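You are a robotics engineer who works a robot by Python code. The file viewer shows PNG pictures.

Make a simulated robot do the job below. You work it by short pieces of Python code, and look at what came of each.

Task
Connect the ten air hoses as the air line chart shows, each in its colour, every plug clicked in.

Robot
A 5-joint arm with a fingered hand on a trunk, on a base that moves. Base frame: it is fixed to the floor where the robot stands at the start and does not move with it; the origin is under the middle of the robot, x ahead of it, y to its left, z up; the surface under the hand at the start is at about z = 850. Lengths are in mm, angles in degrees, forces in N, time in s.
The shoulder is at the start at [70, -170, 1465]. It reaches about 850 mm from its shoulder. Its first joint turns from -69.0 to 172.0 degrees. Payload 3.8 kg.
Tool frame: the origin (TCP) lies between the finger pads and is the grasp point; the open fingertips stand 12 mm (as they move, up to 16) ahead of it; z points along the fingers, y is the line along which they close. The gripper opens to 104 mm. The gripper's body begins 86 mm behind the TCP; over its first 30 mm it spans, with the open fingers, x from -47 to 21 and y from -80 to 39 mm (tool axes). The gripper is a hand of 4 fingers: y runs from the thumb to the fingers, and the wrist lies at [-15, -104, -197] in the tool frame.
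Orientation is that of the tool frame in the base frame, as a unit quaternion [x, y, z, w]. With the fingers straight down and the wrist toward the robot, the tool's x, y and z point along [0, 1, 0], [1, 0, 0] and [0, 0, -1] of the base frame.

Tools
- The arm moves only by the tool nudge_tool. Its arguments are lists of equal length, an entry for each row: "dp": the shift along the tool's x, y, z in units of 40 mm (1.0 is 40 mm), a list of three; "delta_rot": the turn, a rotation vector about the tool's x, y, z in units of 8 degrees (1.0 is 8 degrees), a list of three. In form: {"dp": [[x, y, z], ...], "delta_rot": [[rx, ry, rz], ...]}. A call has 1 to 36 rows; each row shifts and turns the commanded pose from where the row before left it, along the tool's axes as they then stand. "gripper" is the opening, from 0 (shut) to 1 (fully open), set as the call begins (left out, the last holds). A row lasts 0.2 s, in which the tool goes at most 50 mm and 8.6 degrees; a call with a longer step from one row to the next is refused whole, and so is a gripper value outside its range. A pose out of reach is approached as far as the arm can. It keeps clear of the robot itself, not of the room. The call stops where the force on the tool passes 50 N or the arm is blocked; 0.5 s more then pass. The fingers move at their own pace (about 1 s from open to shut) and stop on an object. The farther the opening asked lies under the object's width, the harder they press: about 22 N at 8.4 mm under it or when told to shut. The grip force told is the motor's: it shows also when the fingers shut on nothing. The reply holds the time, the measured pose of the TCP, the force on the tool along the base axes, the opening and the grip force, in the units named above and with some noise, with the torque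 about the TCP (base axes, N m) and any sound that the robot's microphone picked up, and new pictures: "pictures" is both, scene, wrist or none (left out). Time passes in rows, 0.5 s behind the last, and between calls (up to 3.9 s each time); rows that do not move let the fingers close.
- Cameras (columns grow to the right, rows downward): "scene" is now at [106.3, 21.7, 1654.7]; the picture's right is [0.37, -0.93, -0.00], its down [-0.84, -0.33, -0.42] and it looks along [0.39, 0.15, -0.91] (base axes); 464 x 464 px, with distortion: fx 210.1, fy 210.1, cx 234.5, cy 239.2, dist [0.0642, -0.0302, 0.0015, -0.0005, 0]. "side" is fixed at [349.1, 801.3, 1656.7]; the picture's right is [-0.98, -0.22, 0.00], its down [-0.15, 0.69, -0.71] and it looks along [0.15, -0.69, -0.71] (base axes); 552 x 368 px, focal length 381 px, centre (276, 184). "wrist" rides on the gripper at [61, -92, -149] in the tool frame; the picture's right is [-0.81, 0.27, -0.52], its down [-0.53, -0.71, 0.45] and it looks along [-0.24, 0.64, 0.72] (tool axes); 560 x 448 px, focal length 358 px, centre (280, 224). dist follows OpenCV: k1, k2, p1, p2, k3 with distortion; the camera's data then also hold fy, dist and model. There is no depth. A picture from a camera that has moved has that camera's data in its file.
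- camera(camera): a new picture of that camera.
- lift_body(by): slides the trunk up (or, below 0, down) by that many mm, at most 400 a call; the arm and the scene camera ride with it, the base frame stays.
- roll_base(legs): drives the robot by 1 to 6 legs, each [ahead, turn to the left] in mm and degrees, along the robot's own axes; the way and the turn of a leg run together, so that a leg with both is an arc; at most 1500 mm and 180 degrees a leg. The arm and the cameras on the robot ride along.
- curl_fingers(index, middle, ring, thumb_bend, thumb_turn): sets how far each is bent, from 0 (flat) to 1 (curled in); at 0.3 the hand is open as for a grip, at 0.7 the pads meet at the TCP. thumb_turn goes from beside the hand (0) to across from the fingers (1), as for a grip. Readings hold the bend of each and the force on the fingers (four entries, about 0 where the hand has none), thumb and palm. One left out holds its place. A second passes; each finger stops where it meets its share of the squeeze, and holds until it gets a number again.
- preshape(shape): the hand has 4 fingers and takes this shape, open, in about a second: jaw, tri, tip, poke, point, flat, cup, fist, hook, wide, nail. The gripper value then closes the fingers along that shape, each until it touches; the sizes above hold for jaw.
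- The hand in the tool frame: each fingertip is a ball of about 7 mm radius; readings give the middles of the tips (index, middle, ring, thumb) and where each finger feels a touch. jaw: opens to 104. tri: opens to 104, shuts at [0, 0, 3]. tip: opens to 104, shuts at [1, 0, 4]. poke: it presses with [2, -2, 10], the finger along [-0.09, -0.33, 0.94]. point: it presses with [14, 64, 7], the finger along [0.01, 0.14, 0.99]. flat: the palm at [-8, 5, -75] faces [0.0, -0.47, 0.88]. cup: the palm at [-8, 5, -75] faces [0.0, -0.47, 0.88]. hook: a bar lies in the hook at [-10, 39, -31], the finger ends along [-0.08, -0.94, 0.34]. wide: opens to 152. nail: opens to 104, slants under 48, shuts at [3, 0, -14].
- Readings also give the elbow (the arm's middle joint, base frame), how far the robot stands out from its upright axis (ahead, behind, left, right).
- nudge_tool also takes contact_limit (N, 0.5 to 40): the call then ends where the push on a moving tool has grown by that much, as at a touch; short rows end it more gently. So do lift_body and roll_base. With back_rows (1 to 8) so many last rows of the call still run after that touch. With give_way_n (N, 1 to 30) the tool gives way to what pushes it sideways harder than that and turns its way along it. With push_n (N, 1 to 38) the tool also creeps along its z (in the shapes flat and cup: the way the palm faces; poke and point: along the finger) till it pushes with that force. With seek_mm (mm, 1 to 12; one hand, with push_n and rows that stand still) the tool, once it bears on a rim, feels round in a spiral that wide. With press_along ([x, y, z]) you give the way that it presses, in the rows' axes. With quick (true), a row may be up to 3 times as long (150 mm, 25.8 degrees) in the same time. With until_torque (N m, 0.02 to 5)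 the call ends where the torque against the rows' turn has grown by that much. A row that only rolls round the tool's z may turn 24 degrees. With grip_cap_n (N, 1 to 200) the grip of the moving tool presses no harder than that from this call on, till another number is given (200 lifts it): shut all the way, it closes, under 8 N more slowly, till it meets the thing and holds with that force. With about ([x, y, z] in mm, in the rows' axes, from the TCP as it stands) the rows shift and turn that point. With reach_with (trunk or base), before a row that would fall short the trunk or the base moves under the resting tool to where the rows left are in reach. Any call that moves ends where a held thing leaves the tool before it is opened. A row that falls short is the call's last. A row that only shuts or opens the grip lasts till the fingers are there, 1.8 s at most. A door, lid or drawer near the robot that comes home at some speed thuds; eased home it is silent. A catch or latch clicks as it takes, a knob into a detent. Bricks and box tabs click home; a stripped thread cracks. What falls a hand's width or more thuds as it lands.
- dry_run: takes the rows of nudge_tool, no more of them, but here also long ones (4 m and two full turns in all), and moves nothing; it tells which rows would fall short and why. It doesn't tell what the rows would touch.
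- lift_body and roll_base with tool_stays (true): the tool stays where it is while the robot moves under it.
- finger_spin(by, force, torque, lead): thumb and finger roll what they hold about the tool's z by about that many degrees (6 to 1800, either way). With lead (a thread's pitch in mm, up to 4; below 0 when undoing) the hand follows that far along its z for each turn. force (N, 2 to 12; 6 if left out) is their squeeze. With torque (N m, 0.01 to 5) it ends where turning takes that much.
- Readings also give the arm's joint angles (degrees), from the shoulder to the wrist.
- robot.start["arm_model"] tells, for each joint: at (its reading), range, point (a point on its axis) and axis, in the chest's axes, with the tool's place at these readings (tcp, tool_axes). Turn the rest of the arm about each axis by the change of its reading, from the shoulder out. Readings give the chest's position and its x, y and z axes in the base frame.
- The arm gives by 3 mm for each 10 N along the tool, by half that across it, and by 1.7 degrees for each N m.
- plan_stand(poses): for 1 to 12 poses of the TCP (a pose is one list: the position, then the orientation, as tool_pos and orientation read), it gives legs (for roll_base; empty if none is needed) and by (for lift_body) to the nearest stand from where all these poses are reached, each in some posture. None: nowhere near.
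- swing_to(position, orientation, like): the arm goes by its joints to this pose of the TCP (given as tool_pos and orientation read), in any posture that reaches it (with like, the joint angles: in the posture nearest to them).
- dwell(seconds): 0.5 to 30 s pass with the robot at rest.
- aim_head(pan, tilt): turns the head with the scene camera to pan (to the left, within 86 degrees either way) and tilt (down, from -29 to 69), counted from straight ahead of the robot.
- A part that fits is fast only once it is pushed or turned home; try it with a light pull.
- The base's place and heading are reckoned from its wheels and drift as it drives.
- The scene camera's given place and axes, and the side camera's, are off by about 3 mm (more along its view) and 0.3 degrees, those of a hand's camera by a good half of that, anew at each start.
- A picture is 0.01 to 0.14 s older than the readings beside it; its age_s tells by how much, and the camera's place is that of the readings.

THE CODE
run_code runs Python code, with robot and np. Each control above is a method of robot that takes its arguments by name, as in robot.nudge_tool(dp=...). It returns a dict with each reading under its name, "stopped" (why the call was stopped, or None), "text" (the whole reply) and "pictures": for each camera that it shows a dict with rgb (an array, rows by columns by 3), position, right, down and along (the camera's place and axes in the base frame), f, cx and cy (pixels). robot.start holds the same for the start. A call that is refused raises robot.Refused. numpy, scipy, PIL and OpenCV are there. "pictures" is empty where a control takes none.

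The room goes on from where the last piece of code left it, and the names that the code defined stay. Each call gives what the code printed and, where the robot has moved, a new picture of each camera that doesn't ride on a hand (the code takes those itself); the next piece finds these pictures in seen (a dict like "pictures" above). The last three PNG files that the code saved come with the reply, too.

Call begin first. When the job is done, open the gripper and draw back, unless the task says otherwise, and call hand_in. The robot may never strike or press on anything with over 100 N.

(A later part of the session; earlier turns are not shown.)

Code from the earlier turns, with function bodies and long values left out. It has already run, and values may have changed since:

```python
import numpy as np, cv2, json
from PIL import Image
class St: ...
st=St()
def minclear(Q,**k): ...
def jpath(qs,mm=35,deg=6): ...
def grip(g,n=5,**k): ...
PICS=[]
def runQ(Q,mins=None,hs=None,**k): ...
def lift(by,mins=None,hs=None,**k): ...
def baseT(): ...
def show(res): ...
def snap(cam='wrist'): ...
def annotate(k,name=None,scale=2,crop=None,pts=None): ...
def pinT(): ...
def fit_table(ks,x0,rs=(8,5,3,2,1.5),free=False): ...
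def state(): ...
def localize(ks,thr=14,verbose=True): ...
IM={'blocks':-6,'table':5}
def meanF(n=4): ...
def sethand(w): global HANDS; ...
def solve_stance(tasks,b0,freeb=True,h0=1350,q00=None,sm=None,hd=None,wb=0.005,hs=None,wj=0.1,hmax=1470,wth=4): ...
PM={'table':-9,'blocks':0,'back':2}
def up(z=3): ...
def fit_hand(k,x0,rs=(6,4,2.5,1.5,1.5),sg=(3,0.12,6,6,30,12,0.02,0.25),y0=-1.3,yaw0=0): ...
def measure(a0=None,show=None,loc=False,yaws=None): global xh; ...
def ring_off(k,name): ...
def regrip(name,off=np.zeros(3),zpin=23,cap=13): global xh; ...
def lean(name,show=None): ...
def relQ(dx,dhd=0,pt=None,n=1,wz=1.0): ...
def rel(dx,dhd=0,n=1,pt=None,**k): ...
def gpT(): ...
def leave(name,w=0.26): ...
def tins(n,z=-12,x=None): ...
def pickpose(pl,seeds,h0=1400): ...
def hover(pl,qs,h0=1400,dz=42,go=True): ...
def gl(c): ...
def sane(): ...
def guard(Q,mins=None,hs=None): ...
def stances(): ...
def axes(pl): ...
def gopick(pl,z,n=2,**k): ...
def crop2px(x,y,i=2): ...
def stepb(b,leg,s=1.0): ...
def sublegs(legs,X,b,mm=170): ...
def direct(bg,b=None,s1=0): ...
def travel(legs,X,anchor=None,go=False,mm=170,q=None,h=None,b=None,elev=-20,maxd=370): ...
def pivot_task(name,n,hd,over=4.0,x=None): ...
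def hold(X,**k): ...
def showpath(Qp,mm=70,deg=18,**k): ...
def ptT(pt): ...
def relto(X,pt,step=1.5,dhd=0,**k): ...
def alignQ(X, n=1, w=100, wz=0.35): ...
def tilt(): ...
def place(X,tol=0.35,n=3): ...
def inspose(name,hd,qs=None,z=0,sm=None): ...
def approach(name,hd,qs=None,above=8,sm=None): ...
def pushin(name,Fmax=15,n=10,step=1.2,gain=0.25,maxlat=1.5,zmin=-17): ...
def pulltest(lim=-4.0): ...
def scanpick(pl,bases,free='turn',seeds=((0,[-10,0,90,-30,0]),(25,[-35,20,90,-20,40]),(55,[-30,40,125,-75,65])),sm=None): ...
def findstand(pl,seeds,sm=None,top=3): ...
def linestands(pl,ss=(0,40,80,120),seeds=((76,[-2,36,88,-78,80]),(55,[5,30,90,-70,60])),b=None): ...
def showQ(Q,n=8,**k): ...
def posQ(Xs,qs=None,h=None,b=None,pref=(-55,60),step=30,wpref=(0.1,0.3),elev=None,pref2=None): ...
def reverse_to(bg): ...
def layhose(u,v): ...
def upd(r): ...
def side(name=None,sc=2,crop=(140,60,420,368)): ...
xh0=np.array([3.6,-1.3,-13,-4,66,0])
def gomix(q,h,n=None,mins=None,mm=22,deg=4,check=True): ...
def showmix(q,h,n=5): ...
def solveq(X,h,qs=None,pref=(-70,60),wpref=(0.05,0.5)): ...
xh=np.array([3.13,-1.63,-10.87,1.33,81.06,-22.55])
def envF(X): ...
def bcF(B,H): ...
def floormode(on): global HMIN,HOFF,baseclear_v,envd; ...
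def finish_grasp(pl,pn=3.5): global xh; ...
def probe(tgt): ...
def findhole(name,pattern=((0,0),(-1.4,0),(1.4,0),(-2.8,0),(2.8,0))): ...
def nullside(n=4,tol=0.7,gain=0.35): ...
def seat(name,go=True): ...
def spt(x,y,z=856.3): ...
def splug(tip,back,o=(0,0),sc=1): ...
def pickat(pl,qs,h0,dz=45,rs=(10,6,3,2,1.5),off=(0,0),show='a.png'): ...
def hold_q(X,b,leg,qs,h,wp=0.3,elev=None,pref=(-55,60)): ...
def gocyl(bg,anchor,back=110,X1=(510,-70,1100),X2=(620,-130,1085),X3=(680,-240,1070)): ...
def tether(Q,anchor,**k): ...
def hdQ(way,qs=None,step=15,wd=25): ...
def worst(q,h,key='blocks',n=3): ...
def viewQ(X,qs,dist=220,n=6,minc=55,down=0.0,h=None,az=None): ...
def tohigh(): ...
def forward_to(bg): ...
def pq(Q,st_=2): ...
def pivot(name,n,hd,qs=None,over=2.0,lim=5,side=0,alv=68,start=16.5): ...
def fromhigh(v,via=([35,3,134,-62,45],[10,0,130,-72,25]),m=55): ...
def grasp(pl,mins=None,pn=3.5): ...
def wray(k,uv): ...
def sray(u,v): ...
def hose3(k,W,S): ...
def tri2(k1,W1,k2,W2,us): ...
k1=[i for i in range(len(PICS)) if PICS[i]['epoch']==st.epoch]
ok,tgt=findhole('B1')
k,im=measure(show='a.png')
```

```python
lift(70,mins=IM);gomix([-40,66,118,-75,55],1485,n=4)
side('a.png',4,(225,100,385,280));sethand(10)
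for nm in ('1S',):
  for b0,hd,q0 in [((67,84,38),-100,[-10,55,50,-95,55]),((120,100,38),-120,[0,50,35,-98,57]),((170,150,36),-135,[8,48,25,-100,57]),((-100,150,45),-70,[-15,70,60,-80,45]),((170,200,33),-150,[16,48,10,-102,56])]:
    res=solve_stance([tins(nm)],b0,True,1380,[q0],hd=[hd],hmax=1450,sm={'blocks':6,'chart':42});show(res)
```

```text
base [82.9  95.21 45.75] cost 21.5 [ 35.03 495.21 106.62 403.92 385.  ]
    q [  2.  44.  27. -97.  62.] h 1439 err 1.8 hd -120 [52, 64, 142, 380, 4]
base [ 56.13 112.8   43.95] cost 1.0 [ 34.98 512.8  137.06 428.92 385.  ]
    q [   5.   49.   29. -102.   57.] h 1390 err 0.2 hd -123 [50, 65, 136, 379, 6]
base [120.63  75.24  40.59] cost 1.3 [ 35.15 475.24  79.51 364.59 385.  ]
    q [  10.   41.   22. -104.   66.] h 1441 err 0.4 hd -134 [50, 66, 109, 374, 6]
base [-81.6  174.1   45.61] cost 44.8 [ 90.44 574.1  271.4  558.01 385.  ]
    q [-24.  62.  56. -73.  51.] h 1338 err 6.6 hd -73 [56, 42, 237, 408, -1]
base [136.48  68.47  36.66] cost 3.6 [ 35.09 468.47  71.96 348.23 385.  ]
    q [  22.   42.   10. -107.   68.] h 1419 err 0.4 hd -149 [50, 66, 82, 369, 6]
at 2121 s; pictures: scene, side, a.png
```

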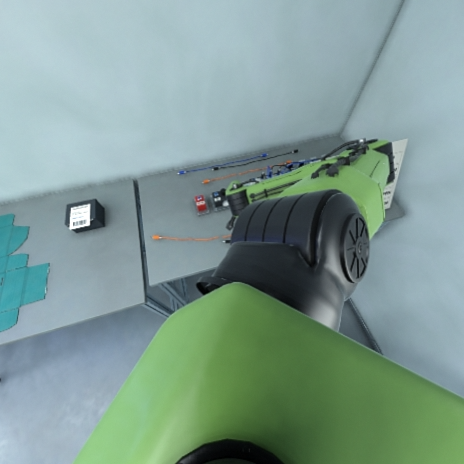

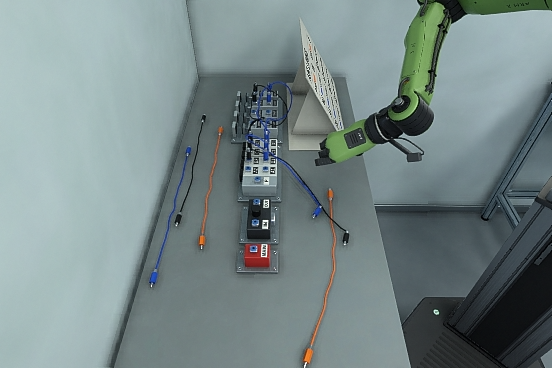

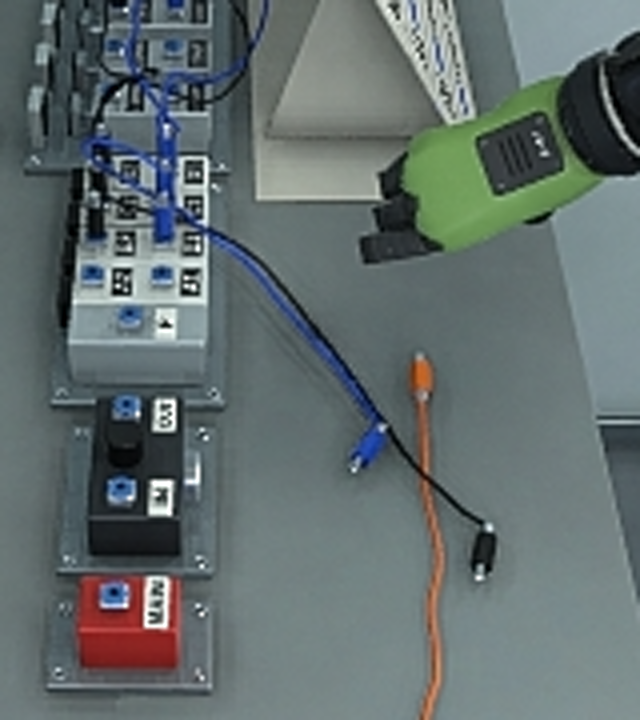

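```python
pl=splug((353,468),(383,427),(225,100),4);print(pl);plk=splug((479,579),(488,526),(225,100),4);print(plk)
sethand(22)
scanpick(pl,[baseT()[:2],(-150,100),(-120,30),(-100,-20),(-160,0)],seeds=((45,[-30,60,110,-84,100]),(55,[-18,39,99,-84,100]),(20,[-10,10,100,-70,70])),sm={'blocks':0})
print('black');scanpick(plk,[baseT()[:2],(-150,100),(-120,30),(-200,50)],seeds=((45,[-30,40,120,-84,70]),(20,[-10,10,100,-70,40])),sm={'blocks':0})
```

```text
[400.55  24.66  58.59]
[331.28 113.43  75.92]
[-183.  193.   45.] 0.0 [-20.  40.  81. -57.  92.] 1441 0.0 -31 [-1, 208, 402, 609, 50] 160.0
[-183.  193.   29.] 0.0 [ -6.  34. 100. -78.  69.] 1332 0.0 -31 [-1, 208, 402, 596, 50] 160.0
[-150.  100.   53.] 0.0 [-27.  41. 100. -75. 103.] 1397 0.0 -31 [-1, 199, 402, 531, 50] 150.0
[-150.  100.   51.] 0.0 [-25.  41. 102. -78. 100.] 1383 0.0 -31 [-1, 195, 402, 527, 50] 150.0
[-120.   30.   58.] 0.0 [-28.  40. 112. -90. 107.] 1358 0.0 -31 [-1, 143, 402, 490, 50] 151.0
[-120.   30.   60.] 0.0 [-29.  40. 109. -87. 110.] 1371 0.0 -31 [-1, 148, 402, 494, 50] 151.0
[-100.  -20.   68.] 0.0 [-31.  39. 110. -91. 116.] 1378 0.0 -31 [-1, 120, 402, 484, 50] 157.0
[-100.  -20.   69.] 0.0 [-32.  39. 108. -89. 118.] 1389 0.0 -31 [-1, 126, 402, 489, 50] 157.0
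[-160.    0.   58.] 0.0 [-18.  38. 103. -89. 101.] 1363 0.0 -31 [-1, 157, 402, 498, 50] 104.0
[-160.    0.   61.] 0.0 [-20.  38. 100. -85. 104.] 1385 0.0 -31 [-1, 165, 402, 504, 50] 104.0
black
[-183.  193.   45.] 0.0 [-31.  45. 116. -73.  87.] 1341 0.0 -14 [-1, 260, 466, 567, 113] 160.0
[-183.  193.   34.] 0.0 [-16.  34. 123. -86.  64.] 1283 0.0 -14 [-1, 260, 466, 590, 113] 160.0
[-150.  100.   63.] 0.0 [-43.  50. 125. -85. 111.] 1325 0.0 -14 [-2, 169, 466, 539, 113] 150.0
[-150.  100.   63.] 0.0 [-43.  50. 125. -85. 111.] 1325 0.0 -14 [-2, 169, 466, 539, 113] 150.0
[-120.   30.   76.] 0.0 [-46.  47. 126. -91. 122.] 1331 0.0 -14 [-2, 126, 466, 544, 113] 151.0
[-120.   30.   76.] 0.0 [-46.  47. 126. -92. 122.] 1331 0.0 -14 [-2, 126, 466, 544, 113] 151.0
[-200.   50.   57.] 0.0 [-19.  40. 118. -92.  87.] 1305 0.0 -14 [-1, 184, 466, 534, 113] 84.0
[-200.   50.   57.] 0.0 [-19.  39. 118. -92.  87.] 1304 0.0 -14 [-2, 183, 466, 534, 113] 84.0
at 2121 s; pictures: none, as the robot has not moved
```

```python
grip(0.215);sethand(22)
q,h=hover(pl,[-22,42,90,-65,92],1400,go=False);showmix(q,h+55,5)
gomix(q,h+55,mins={'table':15,'blocks':20,'chart':30})
meanF(3);k=snap();localize([k]);x,info,im=fit_table([k],pl,rs=(10,6,3,2,1.5));print('plug',x,info['inl'])
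Image.fromarray(im).save('a.png');annotate(k,'b.png',1.6)
```

```text
final [-20.68  40.2   81.81 -57.62  92.72] 1440 {'al': 90.0, 'tilt': -0.2, 'yaw': -0.2} {'table': -2, 'chart': 208, 'back': 402, 'right': 608, 'blocks': 50} err 0.8
[-40.  66. 118. -75.  55.] 1486 [ 378.   38. 1062.] -19 [203, 259, 427, 544, 188]
[-36.  61. 111. -72.  62.] 1488 [ 392.   28. 1037.] -22 [179, 244, 409, 548, 161]
[-32.  55. 103. -68.  70.] 1490 [ 401.   20. 1009.] -25 [150, 228, 397, 557, 136]
[-28.  50.  96. -65.  77.] 1491 [405.  16. 979.] -28 [119, 217, 393, 570, 114]
[-25.  45.  89. -61.  85.] 1493 [403.  18. 946.] -30 [87, 208, 396, 588, 93]
[-21.  40.  82. -58.  93.] 1495 [397.  25. 912.] -32 [53, 205, 405, 609, 80]
localize n 3 shift [-1.99 -1.33  0.2   0.88] rms 0.13 dz 0.18
plug [399.56  26.45  59.52 856.32  -0.01  -0.7 ] 0.91
at 2128 s; pictures: scene, side, a.png, b.png
```

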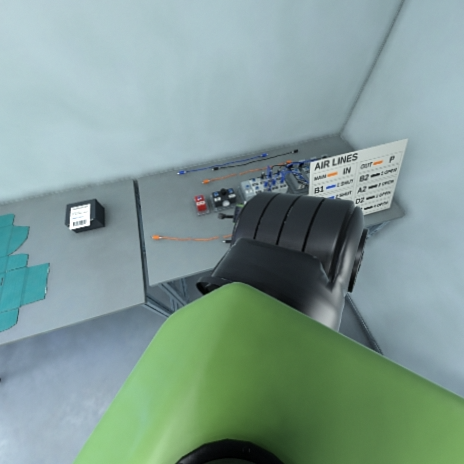

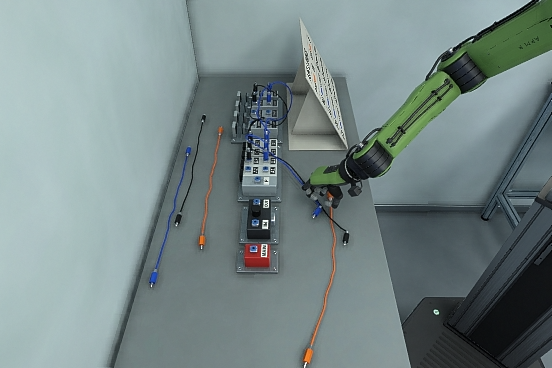

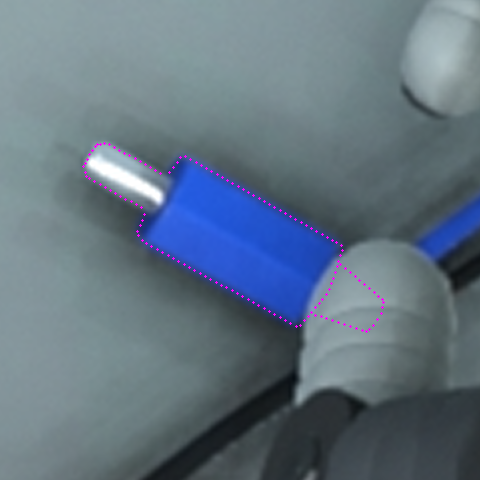

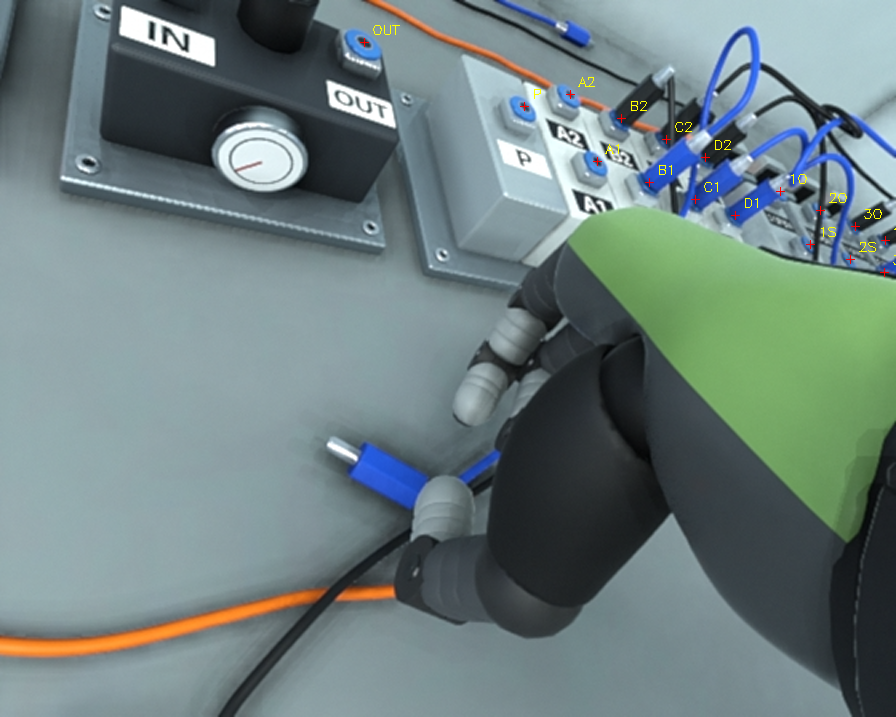

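```python
pl=x[:3].copy();im=grasp(pl);Image.fromarray(im).save('a.png')
lift(1485-st.cp[2],mins=PM)
Q=posQ([(430,-10,1000),(470,-40,1100)],pref=(-76,60));pq(Q)
sethand(10)
res=solve_stance([tins('1S'),pivot_task('1S',(1,0),-140,x=xh0)],(128,72,39),True,1400,[[14,42,16,-105,66]]*2,hd=[-141,-138],hmax=1450,sm={'blocks':6,'chart':45});show(res);bg=res[0]
lg=direct(bg);print(lg)
q_,b_=travel(lg[:1],(500,-70,1110),'B1',q=Q[-1],h=1485);q_,b_=travel(lg[1:2],(600,-70,1100),'B1',q=q_,b=b_,h=1485);q_,b_=travel(lg[2:],(660,-130,1090),'B1',q=q_,b=b_,h=1485)
```

```text
err [-0.39  0.95  0.42] {'al': 90.1, 'tilt': -0.1, 'yaw': 0.0}
  pin [397.8   26.56 857.52] F [1.1, -0.2, 3.5] None w 22.6 ff 0.1 [1.0, 0.0, 0.0, 0.0, 0.1, 0.1] tips [[3.7, 19.0, -13.7], [1.6, -19.1, -14.7]] touch [[5.4, 13.9, -7.2], None, None, None] h 1453.3
  pin [397.83  25.82 857.36] F [-1.0, -0.1, 3.2] [-0.76, 0.13, 2.78] w 9.4 ff 5.0 [5.7, 0.0, 0.1, 0.0, 7.0, 0.0] tips [[3.5, 11.2, -13.2], [3.0, -13.9, -14.8]] touch [[3.9, 6.3, -12.9], None, None, [2.4, -9.2, -12.4]] h 1453.3
  pin [397.76  24.62 871.21] F [-0.5, -0.9, 0.5] [0.09, 0.1, -0.31] w 8.0 ff 9.3 [8.9, 0.0, 0.0, 0.1, 8.4, 0.0] tips [[5.3, 10.0, -14.3], [3.0, -13.9, -14.8]] touch [[4.0, 6.2, -13.5], None, None, [2.7, -9.0, -12.8]] h 1466.4
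[  3.65  -1.48 -10.87  -8.51  92.65  50.73] 0.88
[-19.  39.  78. -54.  90.] [398.  25. 888.] -30 [29, 208, 406, 617, 68]
[-23.  45.  86. -60.  83.] [411.  11. 933.] -30 [74, 205, 390, 592, 79]
[-26.  51.  92. -65.  75.] [424.  -3. 978.] -31 [119, 204, 377, 574, 103]
[-28.  58.  97. -72.  66.] [ 440.  -17. 1025.] -33 [166, 199, 361, 563, 133]
[-30.  65. 100. -77.  60.] [ 460.  -32. 1075.] -35 [216, 194, 342, 558, 169]
[-32.  69. 102. -80.  60.] [ 470.  -40. 1100.] -35 [241, 187, 333, 557, 181]
base [112.53  79.24  39.04] cost 3.3 [ 34.99 479.24  90.86 369.94 385.  ]
    q [  15.   43.   20. -108.   64.] h 1414 err 0.3 hd -140 [50, 68, 97, 371, 6]
    q [  12.   42.   21. -106.   60.] h 1437 err 0.0 hd -137 [54, 55, 114, 372, 12]
[[0.0, -65.7442070189213], [318.3497103017065, 0.0], [0.0, 59.287252692437534]]
[  0. -13.] [-32.  74.  98. -58.  60.] [ 525.   10. 1110.] [ 466. -147. 1110.] clr 78 tether 219 base 165
[  0. -13.] [ -5.  50.  95. -51.  58.] [ 525.   12. 1111.] [ 466. -145. 1111.] clr 60 tether 221 base 165
[  0. -13.] [ 11.  29.  90. -42.  48.] [ 524.   26. 1115.] [ 468. -131. 1115.] clr 59 tether 233 base 165
[  0. -13.] [ 26.   8.  81. -51.  37.] [ 526.   35. 1119.] [ 472. -123. 1119.] clr 59 tether 242 base 165
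[  0. -13.] [ 23.  -7.  79. -43.  67.] [ 496.   38. 1118.] [ 443. -113. 1118.] clr 58 tether 248 base 165
[159.   0.] [ 56.  -8.  29. -53.  59.] [ 511.  -99. 1098.] [ 660. -154. 1098.] clr 63 tether 191 base 81
[159.   0.] [ 59.  -8.  28. -99.  56.] [ 515. -118. 1091.] [ 665. -174. 1091.] clr 67 tether 192 base 35
[ 0. 15.] [  55.   -5.   33. -101.   40.] [ 634. -200. 1073.] [ 688.  -57. 1073.] clr 58 tether 206 base 35
[ 0. 15.] [  3.  12. 111. -68.  59.] [ 629. -198. 1090.] [ 683.  -57. 1090.] clr 60 tether 213 base 35
[ 0. 15.] [-14.  39. 117. -58.  60.] [ 629. -199. 1090.] [ 683.  -57. 1090.] clr 60 tether 213 base 35
[ 0. 15.] [-39.  72. 121. -61.  60.] [ 629. -199. 1090.] [ 683.  -57. 1090.] clr 110 tether 213 base 35
at 2140 s; pictures: scene, side, a.png
```

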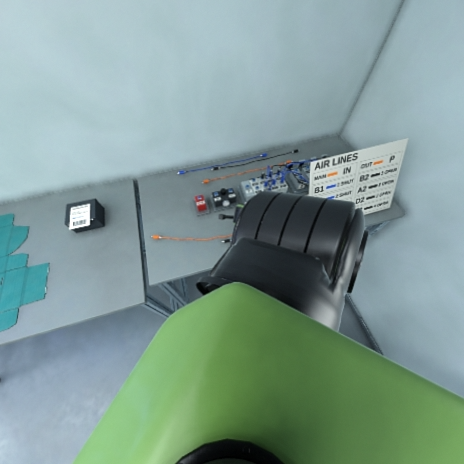

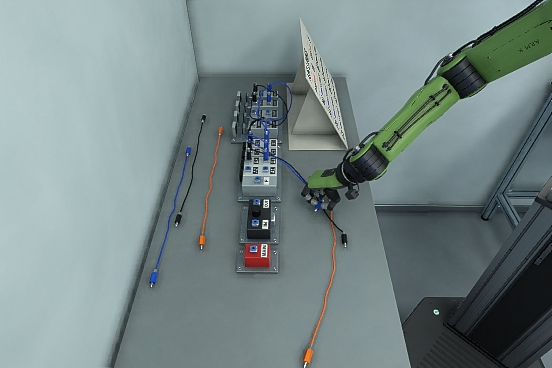

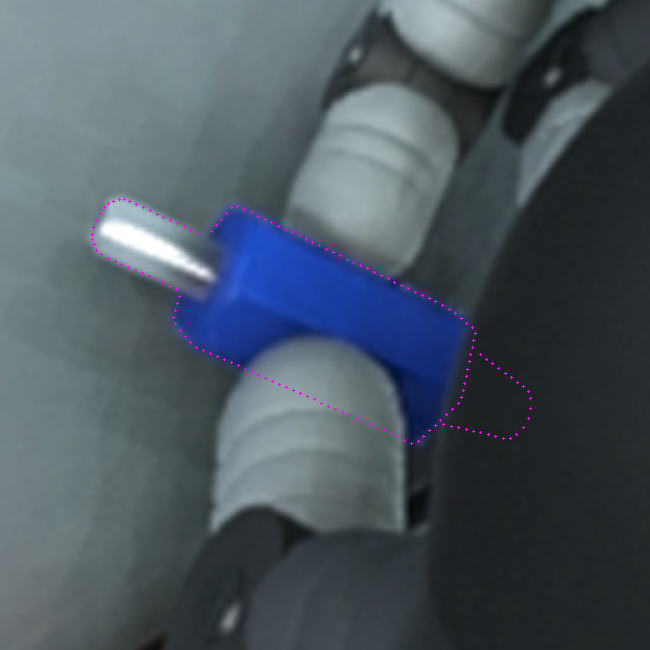

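```python
runQ(jpath(list(Q),25,5));Q=posQ([(500,-70,1200)],pref=(-85,60));pq(Q)
if min(minclear(Q).values())>80: runQ(jpath(list(Q),25,5))
side('a.png',4,(225,60,385,260));state()
lg=direct(bg)
q_,b_=travel(lg[:1],(520,-80,1200),'B1');q_,b_=travel(lg[1:2],(620,-110,1190),'B1',q=q_,b=b_);q_,b_=travel(lg[2:],(680,-170,1160),'B1',q=q_,b=b_)
```

```text
[-32.  70. 102. -79.  61.] [ 469.  -40. 1099.] -35 [240, 187, 334, 557, 180]
[-35.  77. 103. -86.  60.] [ 485.  -55. 1150.] -38 [289, 175, 319, 561, 214]
[-39.  85. 103. -92.  60.] [ 500.  -70. 1200.] -40 [310, 174, 305, 572, 255]
[-39.  85. 103. -92.  60.] [ 500.  -70. 1200.] -40 [310, 174, 305, 572, 255]
  pin [ 501.1   -70.49 1201.84] F [0.0, 0.2, 1.4] None w 7.1 ff 10.2 [8.2, 0.0, 0.0, 0.1, 9.2, 0.0] tips [[4.6, 8.2, -13.8], [4.2, -13.0, -14.7]] touch [[4.3, 5.6, -8.7], None, None, [4.4, -7.9, -9.8]] h 1487.0
[  0. -11.] [-42.  92. 103. -75.  59.] [ 544.  -11. 1199.] [ 492. -146. 1199.] clr 107 tether 282 base 165
[  0. -11.] [-15.  71. 103. -53.  60.] [ 542.  -12. 1200.] [ 491. -146. 1200.] clr 104 tether 282 base 165
[  0. -11.] [  9.  44.  99. -53.  60.] [ 542.  -11. 1200.] [ 491. -146. 1200.] clr 111 tether 282 base 165
[  0. -11.] [ 22.  24.  93. -54.  60.] [ 542.  -11. 1200.] [ 491. -146. 1200.] clr 94 tether 282 base 165
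[  0. -11.] [ 30.   8.  84. -54.  60.] [ 542.  -11. 1200.] [ 491. -146. 1200.] clr 82 tether 282 base 165
[  0. -11.] [ 38.  -5.  73. -55.  60.] [ 542.  -12. 1200.] [ 491. -147. 1200.] clr 75 tether 282 base 165
[159.   0.] [ 64.  -8.  30. -60.  59.] [ 539. -111. 1189.] [ 689. -166. 1189.] clr 109 tether 284 base 81
[159.   0.] [  67.   -8.   28. -104.   48.] [ 544. -133. 1182.] [ 693. -188. 1182.] clr 60 tether 284 base 35
[ 0. 15.] [ 12.  -3. 107. -62.  60.] [ 644. -242. 1160.] [ 708.  -95. 1160.] clr 79 tether 271 base 35
[ 0. 15.] [  1.  21. 116. -56.  60.] [ 643. -241. 1160.] [ 708.  -95. 1160.] clr 74 tether 271 base 35
[ 0. 15.] [-16.  55. 122. -58.  60.] [ 643. -241. 1160.] [ 708.  -94. 1160.] clr 104 tether 271 base 35
[ 0. 15.] [-44.  88. 126. -79.  59.] [ 645. -241. 1158.] [ 709.  -94. 1158.] clr 106 tether 271 base 35
at 2147 s; pictures: scene, side, a.png
```

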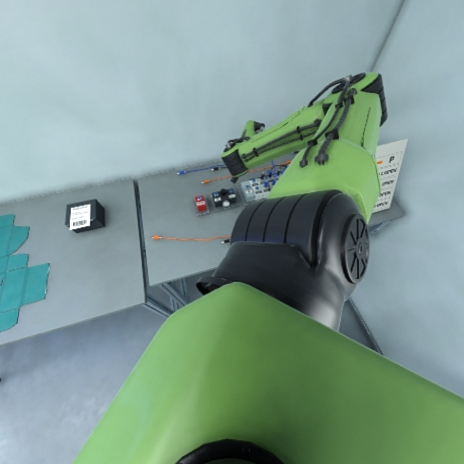

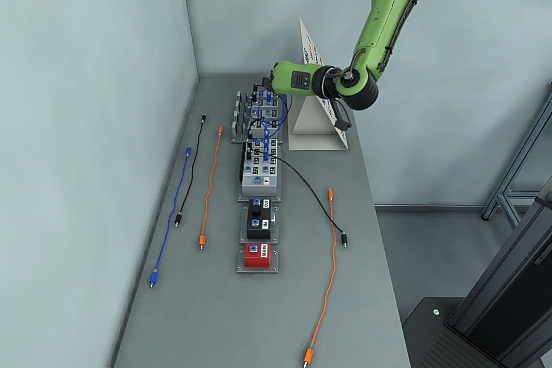

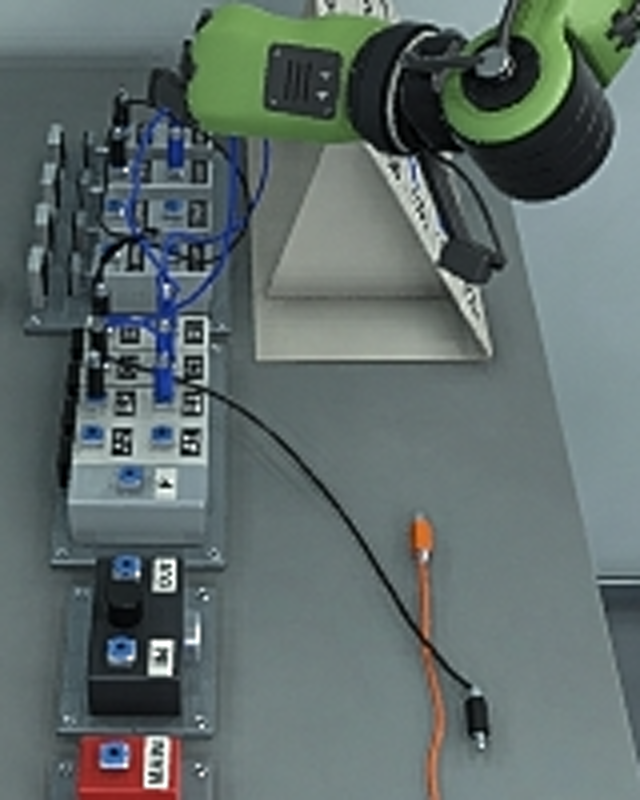

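```python
k,im=measure(a0=[80,90],yaws=[-5,2],show='b.png');annotate(k,'a.png',2);state()
```

```text
xh [ 4.04 -1.27 -7.35  5.3  86.02 -0.88] inl 0.96 138 [ 0.   -0.22] tip [28.87  1.04 -5.62]
  pin [ 501.34  -71.09 1201.92] F [-0.6, 0.1, 0.9] [0.54, 0.56, -0.47] w 7.1 ff 10.1 [8.2, 0.0, 0.0, 0.0, 9.2, 0.1] tips [[4.6, 8.2, -13.8], [4.2, -13.0, -14.7]] touch [[4.5, 5.5, -8.9], None, None, [3.2, -8.1, -9.0]] h 1487.0
at 2147 s; pictures: scene, side, b.png, a.png
```

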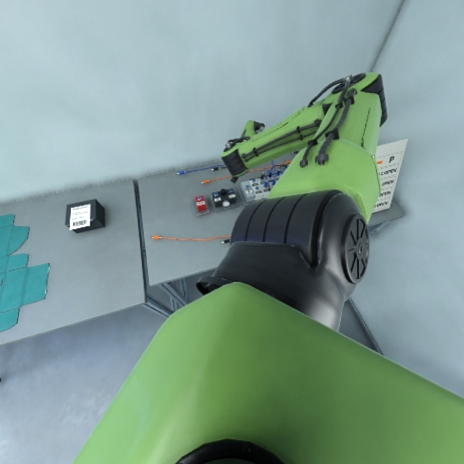

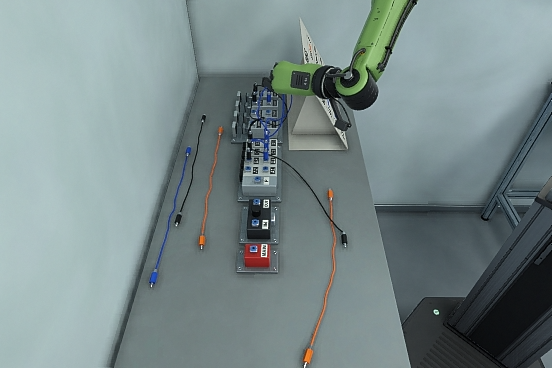

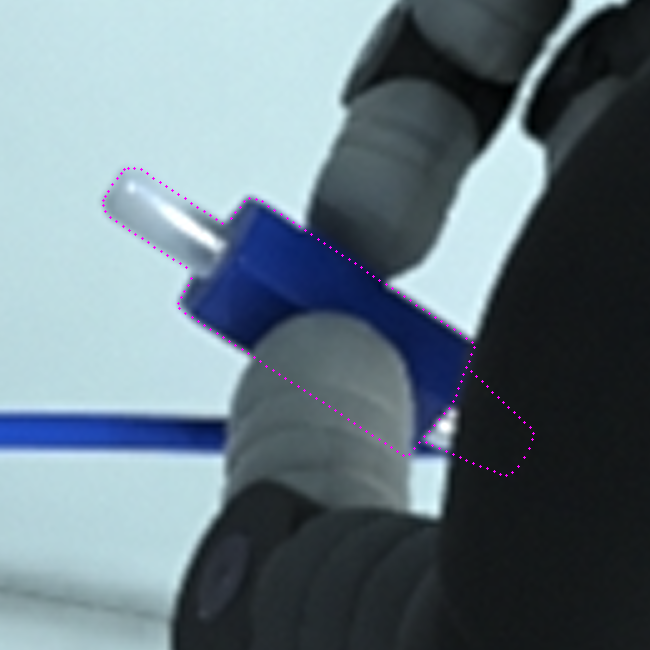

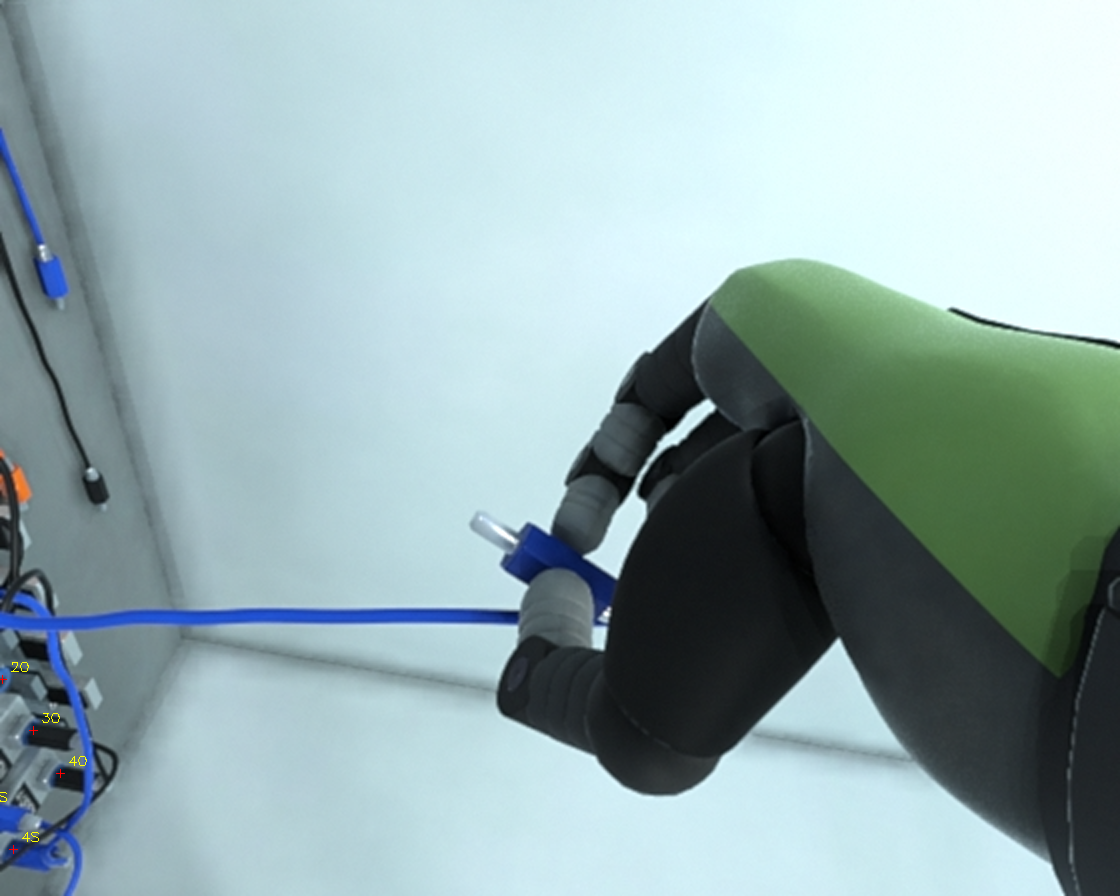

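```python
lg=direct(bg);travel(lg[:1],(520,-80,1195),'B1',go=True)
lg=direct(bg);L_=[l for l in lg if abs(l[0])>1][0];travel([L_],(620,-110,1185),'B1',go=True)
travel([[0,bg[2]-baseT()[2]]],(680,-170,1155),'B1',go=True)
k,im=measure();localize([k]);state();side('a.png',5,(185,60,325,200));print(baseT(),st.q)
```

```text
base [-189.97  192.58  -21.  ] {'pin': [481.8, -147.4, 1195.6], 'elev': 20, 'azim': 27, 'hd': -15} [8.9, 8.6] 6.2
  base [114.31  76.46 -21.1 ] {'pin': [690.4, -194.0, 1178.8], 'elev': -24, 'azim': 46, 'hd': 145} [8.0, 8.5] 6.1
  base [110.22  77.46  39.  ] {'pin': [701.8, -91.8, 1155.0], 'elev': -76, 'azim': 123, 'hd': -13} [8.5, 8.2] 6.4
  xh [ 5.74 -1.41 -8.3   1.78 90.55 53.3 ] inl 0.87 142 [-0.01 -0.26] tip [30.73 -0.63 -8.54]
localize: too few 0
  pin [ 701.26  -89.87 1154.79] F [-0.4, 1.0, 0.0] [-0.26, 0.35, -0.05] w 6.4 ff 9.9 [8.4, 0.1, 0.1, 0.2, 7.8, 0.0] tips [[4.7, 9.9, -13.8], [4.7, -12.9, -15.0]] touch [[4.6, 4.5, -8.7], None, None, [3.5, -8.0, -11.4]] h 1487.2
[110.22  77.46  39.  ] [-42.7  86.5 126.4 -77.4  58.1]
at 2191 s; pictures: scene, side, a.png
```

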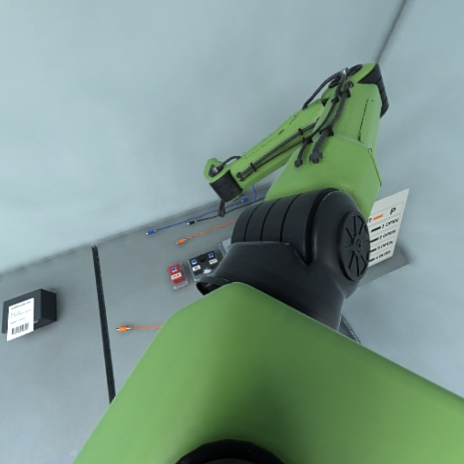

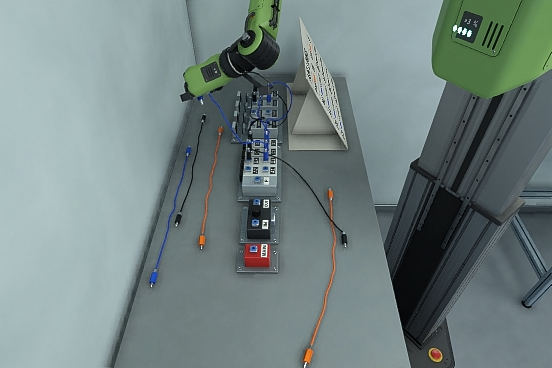

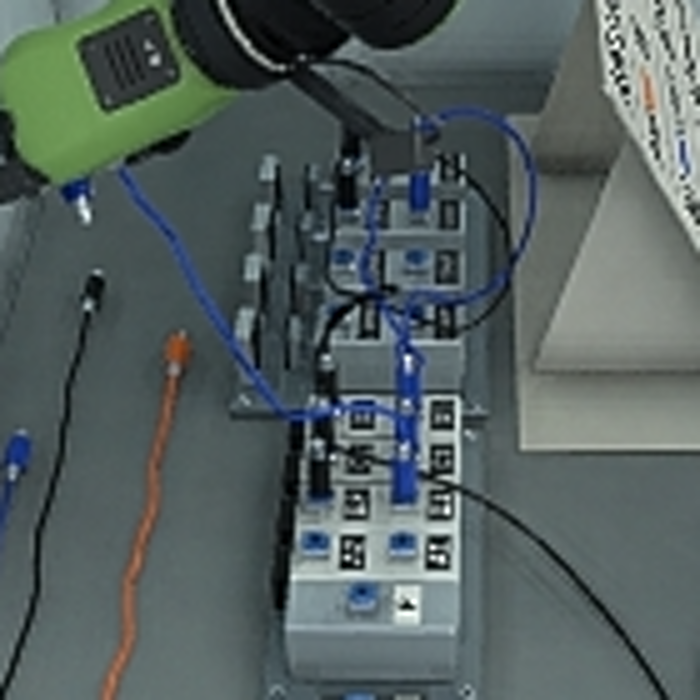

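```python
Q=hdQ([(690,-220,1110,-50),(660,-320,1075,-85),(600,-335,1050,-120),(560,-325,1040,-136)]);pq(Q,3)
```

```text
[-43.  86. 126. -77.  58.] [ 701.  -90. 1155.] -13 [297, 215, 114, 413, 217]
[-39.  78. 123. -83.  57.] [ 698. -129. 1141.] -24 [283, 189, 111, 401, 199]
[-36.  73. 118. -88.  57.] [ 694. -168. 1128.] -35 [270, 165, 109, 397, 185]
[-33.  68. 112. -93.  57.] [ 691. -207. 1114.] -46 [256, 145, 109, 399, 171]
[-29.  64. 105. -97.  57.] [ 683. -242. 1102.] -57 [244, 129, 114, 405, 157]
[ -25.   60.   97. -101.   57.] [ 673. -276. 1090.] -68 [232, 116, 116, 414, 148]
[ -20.   57.   87. -103.   56.] [ 663. -309. 1079.] -80 [220, 102, 119, 411, 144]
[ -15.   54.   78. -107.   56.] [ 647. -323. 1069.] -92 [211, 90, 130, 389, 136]
[ -13.   52.   74. -108.   43.] [ 627. -329. 1060.] -97 [199, 81, 132, 384, 119]
[  11.   49.   37. -108.   27.] [ 608. -335. 1051.] -126 [178, 115, 63, 364, 114]
[  17.   48.   24. -108.   36.] [ 585. -332. 1045.] -136 [177, 121, 63, 358, 102]
[  20.   48.   16. -108.   42.] [ 561. -326. 1039.] -143 [167, 97, 73, 359, 101]
[  20.   48.   16. -108.   42.] [ 561. -326. 1039.] -143 [167, 97, 73, 359, 101]
at 2191 s; pictures: none, as the robot has not moved
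```

```python
Q=hdQ([(690,-220,1110,-50),(663,-310,1079,-80)]);qe=np.array([12,48,26,-107,55.]);P_=jpath([Q[-1],[-5,54,58,-104,56],qe],30,6);pq(P_,2)
```

```text
[ -21.   58.   87. -102.   56.] [ 663. -310. 1079.] -79 [220, 103, 120, 410, 142]
[ -15.   56.   76. -103.   56.] [ 664. -340. 1076.] -89 [216, 99, 114, 375, 151]
[  -8.   55.   64. -104.   56.] [ 656. -362. 1070.] -99 [210, 99, 102, 345, 145]
[  -2.   53.   52. -105.   56.] [ 636. -374. 1059.] -111 [199, 100, 86, 326, 122]
[   5.   50.   39. -106.   55.] [ 605. -371. 1043.] -123 [180, 102, 81, 322, 102]
[  12.   48.   26. -107.   55.] [ 570. -354. 1029.] -134 [159, 105, 84, 334, 88]
[  12.   48.   26. -107.   55.] [ 570. -354. 1029.] -134 [159, 105, 84, 334, 88]
at 2191 s; pictures: none, as the robot has not moved
```

```python
runQ(jpath(list(Q),25,5));meanF(3);kA=snap();runQ(P_);meanF(3)
k,im=measure();localize([kA,k]);annotate(k,'b.png',2);side('a.png',7,(205,70,325,180));state();print(baseT())
```

```text
xh [ 5.1  -1.27 -7.93  0.48 93.64 58.58] inl 0.9 145 [ 0.02 -0.26] tip [30.04 -1.06 -9.51]
localize n 3 shift [ 1.63  0.28 -0.03  0.13] rms 0.27 dz 0.31
  pin [ 571.86 -354.12 1029.81] F [0.8, 0.6, -0.4] [0.2, -0.15, -0.49] w 6.4 ff 9.6 [8.3, 0.0, 0.1, 0.0, 7.8, 0.0] tips [[4.7, 9.9, -13.8], [4.7, -12.9, -15.0]] touch [[5.5, 4.7, -9.3], None, None, [3.8, -7.8, -10.7]] h 1487.3
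[112.11  78.02  38.97]
at 2199 s; pictures: scene, side, b.png, a.png
```

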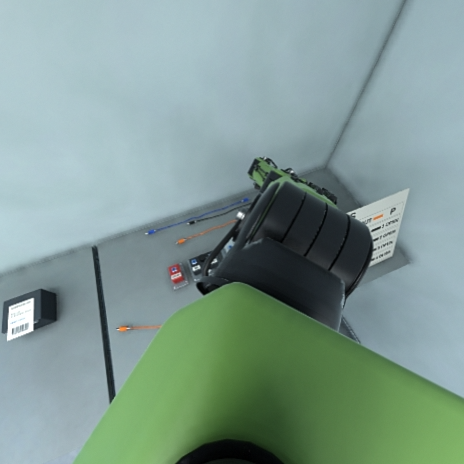

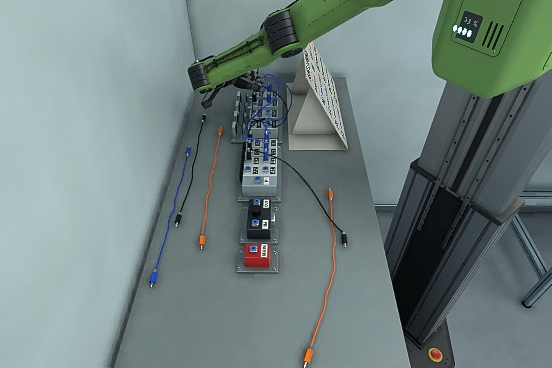

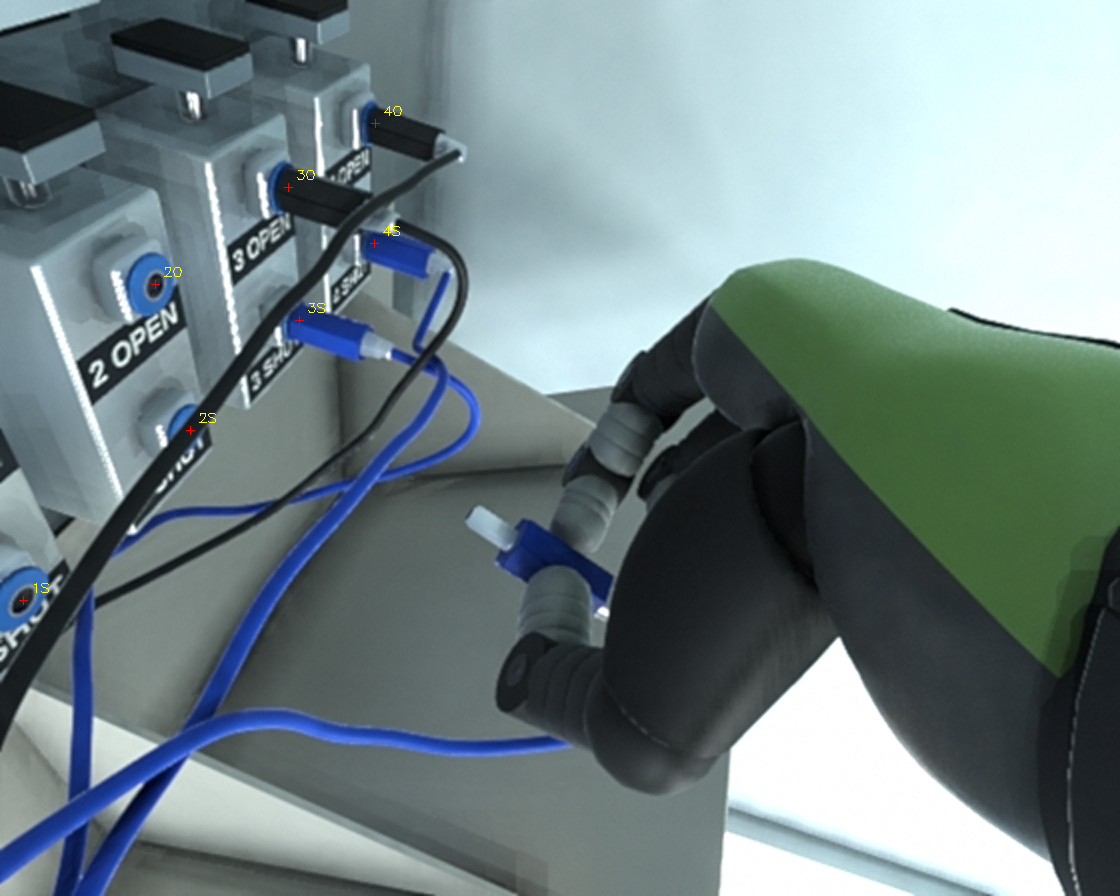

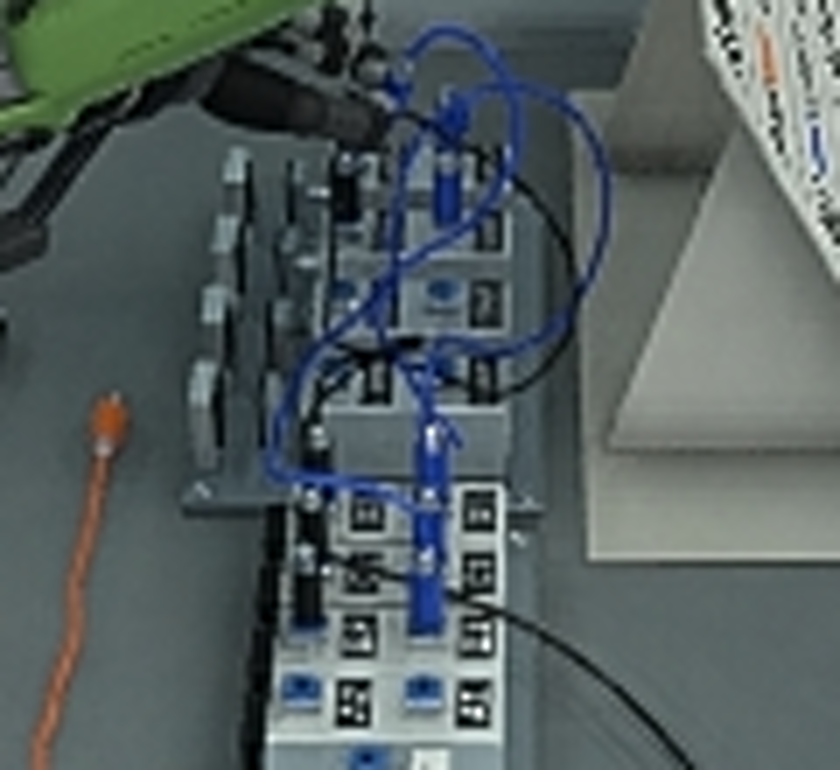

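```python
res=solve_stance([pivot_task('1S',(1,0),-138,over=2,x=xh)],baseT(),False,1430,[st.q],hd=[-138],hmax=1455,sm={'blocks':3,'chart':42});show(res);o=res[1][0]
showmix(o['q'],1487,3)
Q=hdQ([(535,-318,1030,-140)]);pq(Q,2)
```

```text
base [112.11  78.02  38.97] cost 1.4 [ 36.27 478.02  91.45 369.26 385.  ]
    q [  12.   42.   23. -107.   60.] h 1437 err 0.0 hd -137 [58, 58, 111, 373, 15]
[  12.   48.   26. -107.   55.] 1488 [ 572. -354. 1030.] -134 [159, 106, 83, 334, 88]
[  12.   46.   25. -107.   57.] 1487 [ 560. -342. 1013.] -135 [141, 92, 92, 346, 81]
[  12.   44.   24. -107.   58.] 1487 [ 548. -329.  998.] -136 [124, 78, 102, 358, 75]
[  12.   42.   23. -107.   60.] 1487 [ 535. -316.  983.] -137 [108, 63, 112, 371, 55]
[  12.   48.   26. -107.   55.] [ 572. -354. 1030.] -134 [159, 106, 83, 334, 88]
[  16.   47.   19. -108.   48.] [ 554. -336. 1029.] -141 [152, 89, 84, 350, 91]
[  21.   46.   11. -108.   43.] [ 535. -319. 1029.] -147 [147, 70, 89, 364, 96]
[  21.   46.   11. -108.   43.] [ 535. -319. 1029.] -147 [147, 70, 89, 364, 96]
at 2199 s; pictures: none, as the robot has not moved
```

```python
runQ(jpath([st.q,o['q']],10,3));print(meanF(3))
for i in range(2):
    lift(-11,mins=IM);print(pinT().round(),meanF(3),st.r['finger forces'])
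k,im=measure();annotate(k,'b.png',2);side('a.png',7,(205,70,325,180));state()
```

```text
[ 0.09 -0.2  -0.02]
[ 536. -317.  975.] [ 0.2  -0.21  0.1 ] [7.1, 0.0, 0.1, 0.0, 7.2, 0.0]
[ 537. -317.  966.] [-0.02  0.27  0.  ] [7.2, 0.1, 0.0, 0.0, 7.1, 0.0]
  xh [ 5.41 -1.23 -7.41 -0.19 94.35 52.58] inl 0.88 135 [0.03 0.1 ] tip [30.34 -1.31 -9.31]
  pin [ 536.62 -316.7   965.39] F [0.1, 0.1, -0.5] [0.08, 0.27, -1.03] w 6.4 ff 9.9 [7.2, 0.0, 0.0, 0.1, 7.1, 0.0] tips [[5.2, 8.3, -14.3], [5.9, -11.5, -15.0]] touch [[5.4, 3.8, -9.9], None, None, [5.5, -7.5, -11.0]] h 1468.4
at 2206 s; pictures: scene, side, b.png, a.png
```

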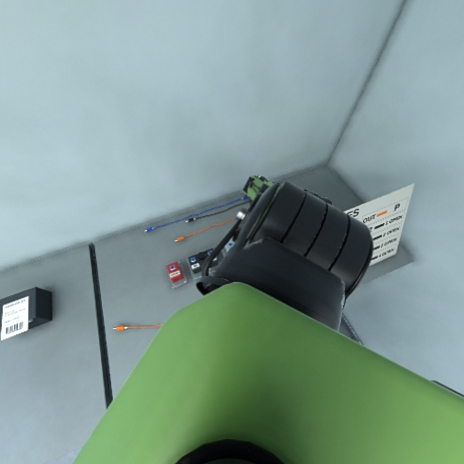

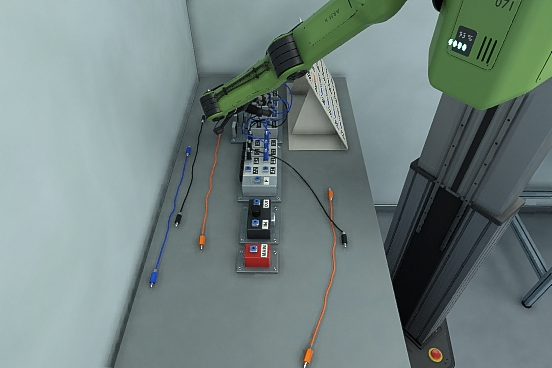

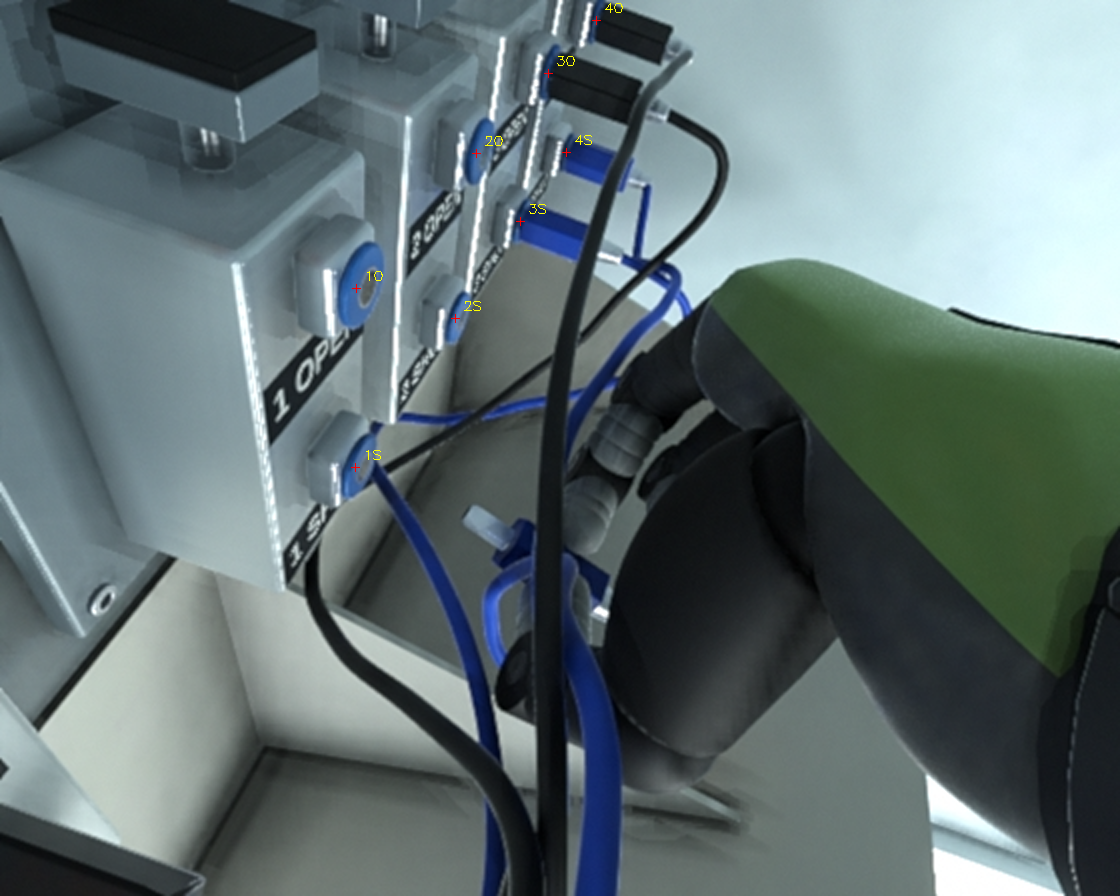

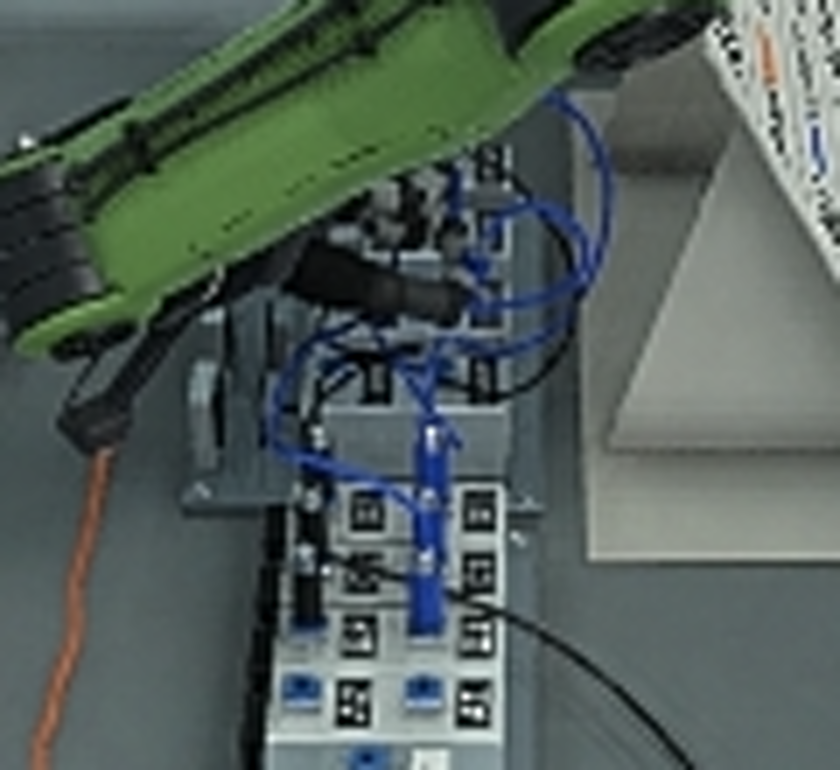

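```python
localize([k])
xh_keep=xh.copy()
pivot('1S',(1,0),-138,over=3.0);k=snap();annotate(k,'b.png',2)
```

```text
localize: too few 0
pivot [  13.   42.   22. -105.   61.] 1441 0.0 -137 L [1.   0.07 0.  ] {'table': 61, 'chart': 60, 'back': 111, 'right': 373, 'blocks': 16}
  xh [ 4.89 -1.23 -7.63 -0.31 90.72 59.39] inl 0.87 135 [ 0.01 -0.33] tip [29.88 -1.36 -7.94]
localize: too few 0
  tip [-16.35  -0.03  -5.67]
  F [-2.12  0.27  0.97] short 0.21972773986874472
  xh [ 2.33 -1.89 -6.71 -7.64 60.65 55.66] inl 0.69 117 [-0.01 -0.13] tip [23.92 -5.21  5.44]
  pin [ 535.91 -314.59  950.66] F [0.5, 0.5, -0.9] [0.22, -0.45, 0.17] w 5.8 ff 10.2 [9.6, 0.1, 0.1, 0.0, 8.2, 0.0] tips [[4.4, 8.8, -14.3], [0.8, -13.3, -15.0]] touch [[2.4, 5.8, -9.3], None, None, [-0.6, -8.0, -9.3]] h 1452.4
at 2217 s; pictures: scene, side, a.png, b.png
```

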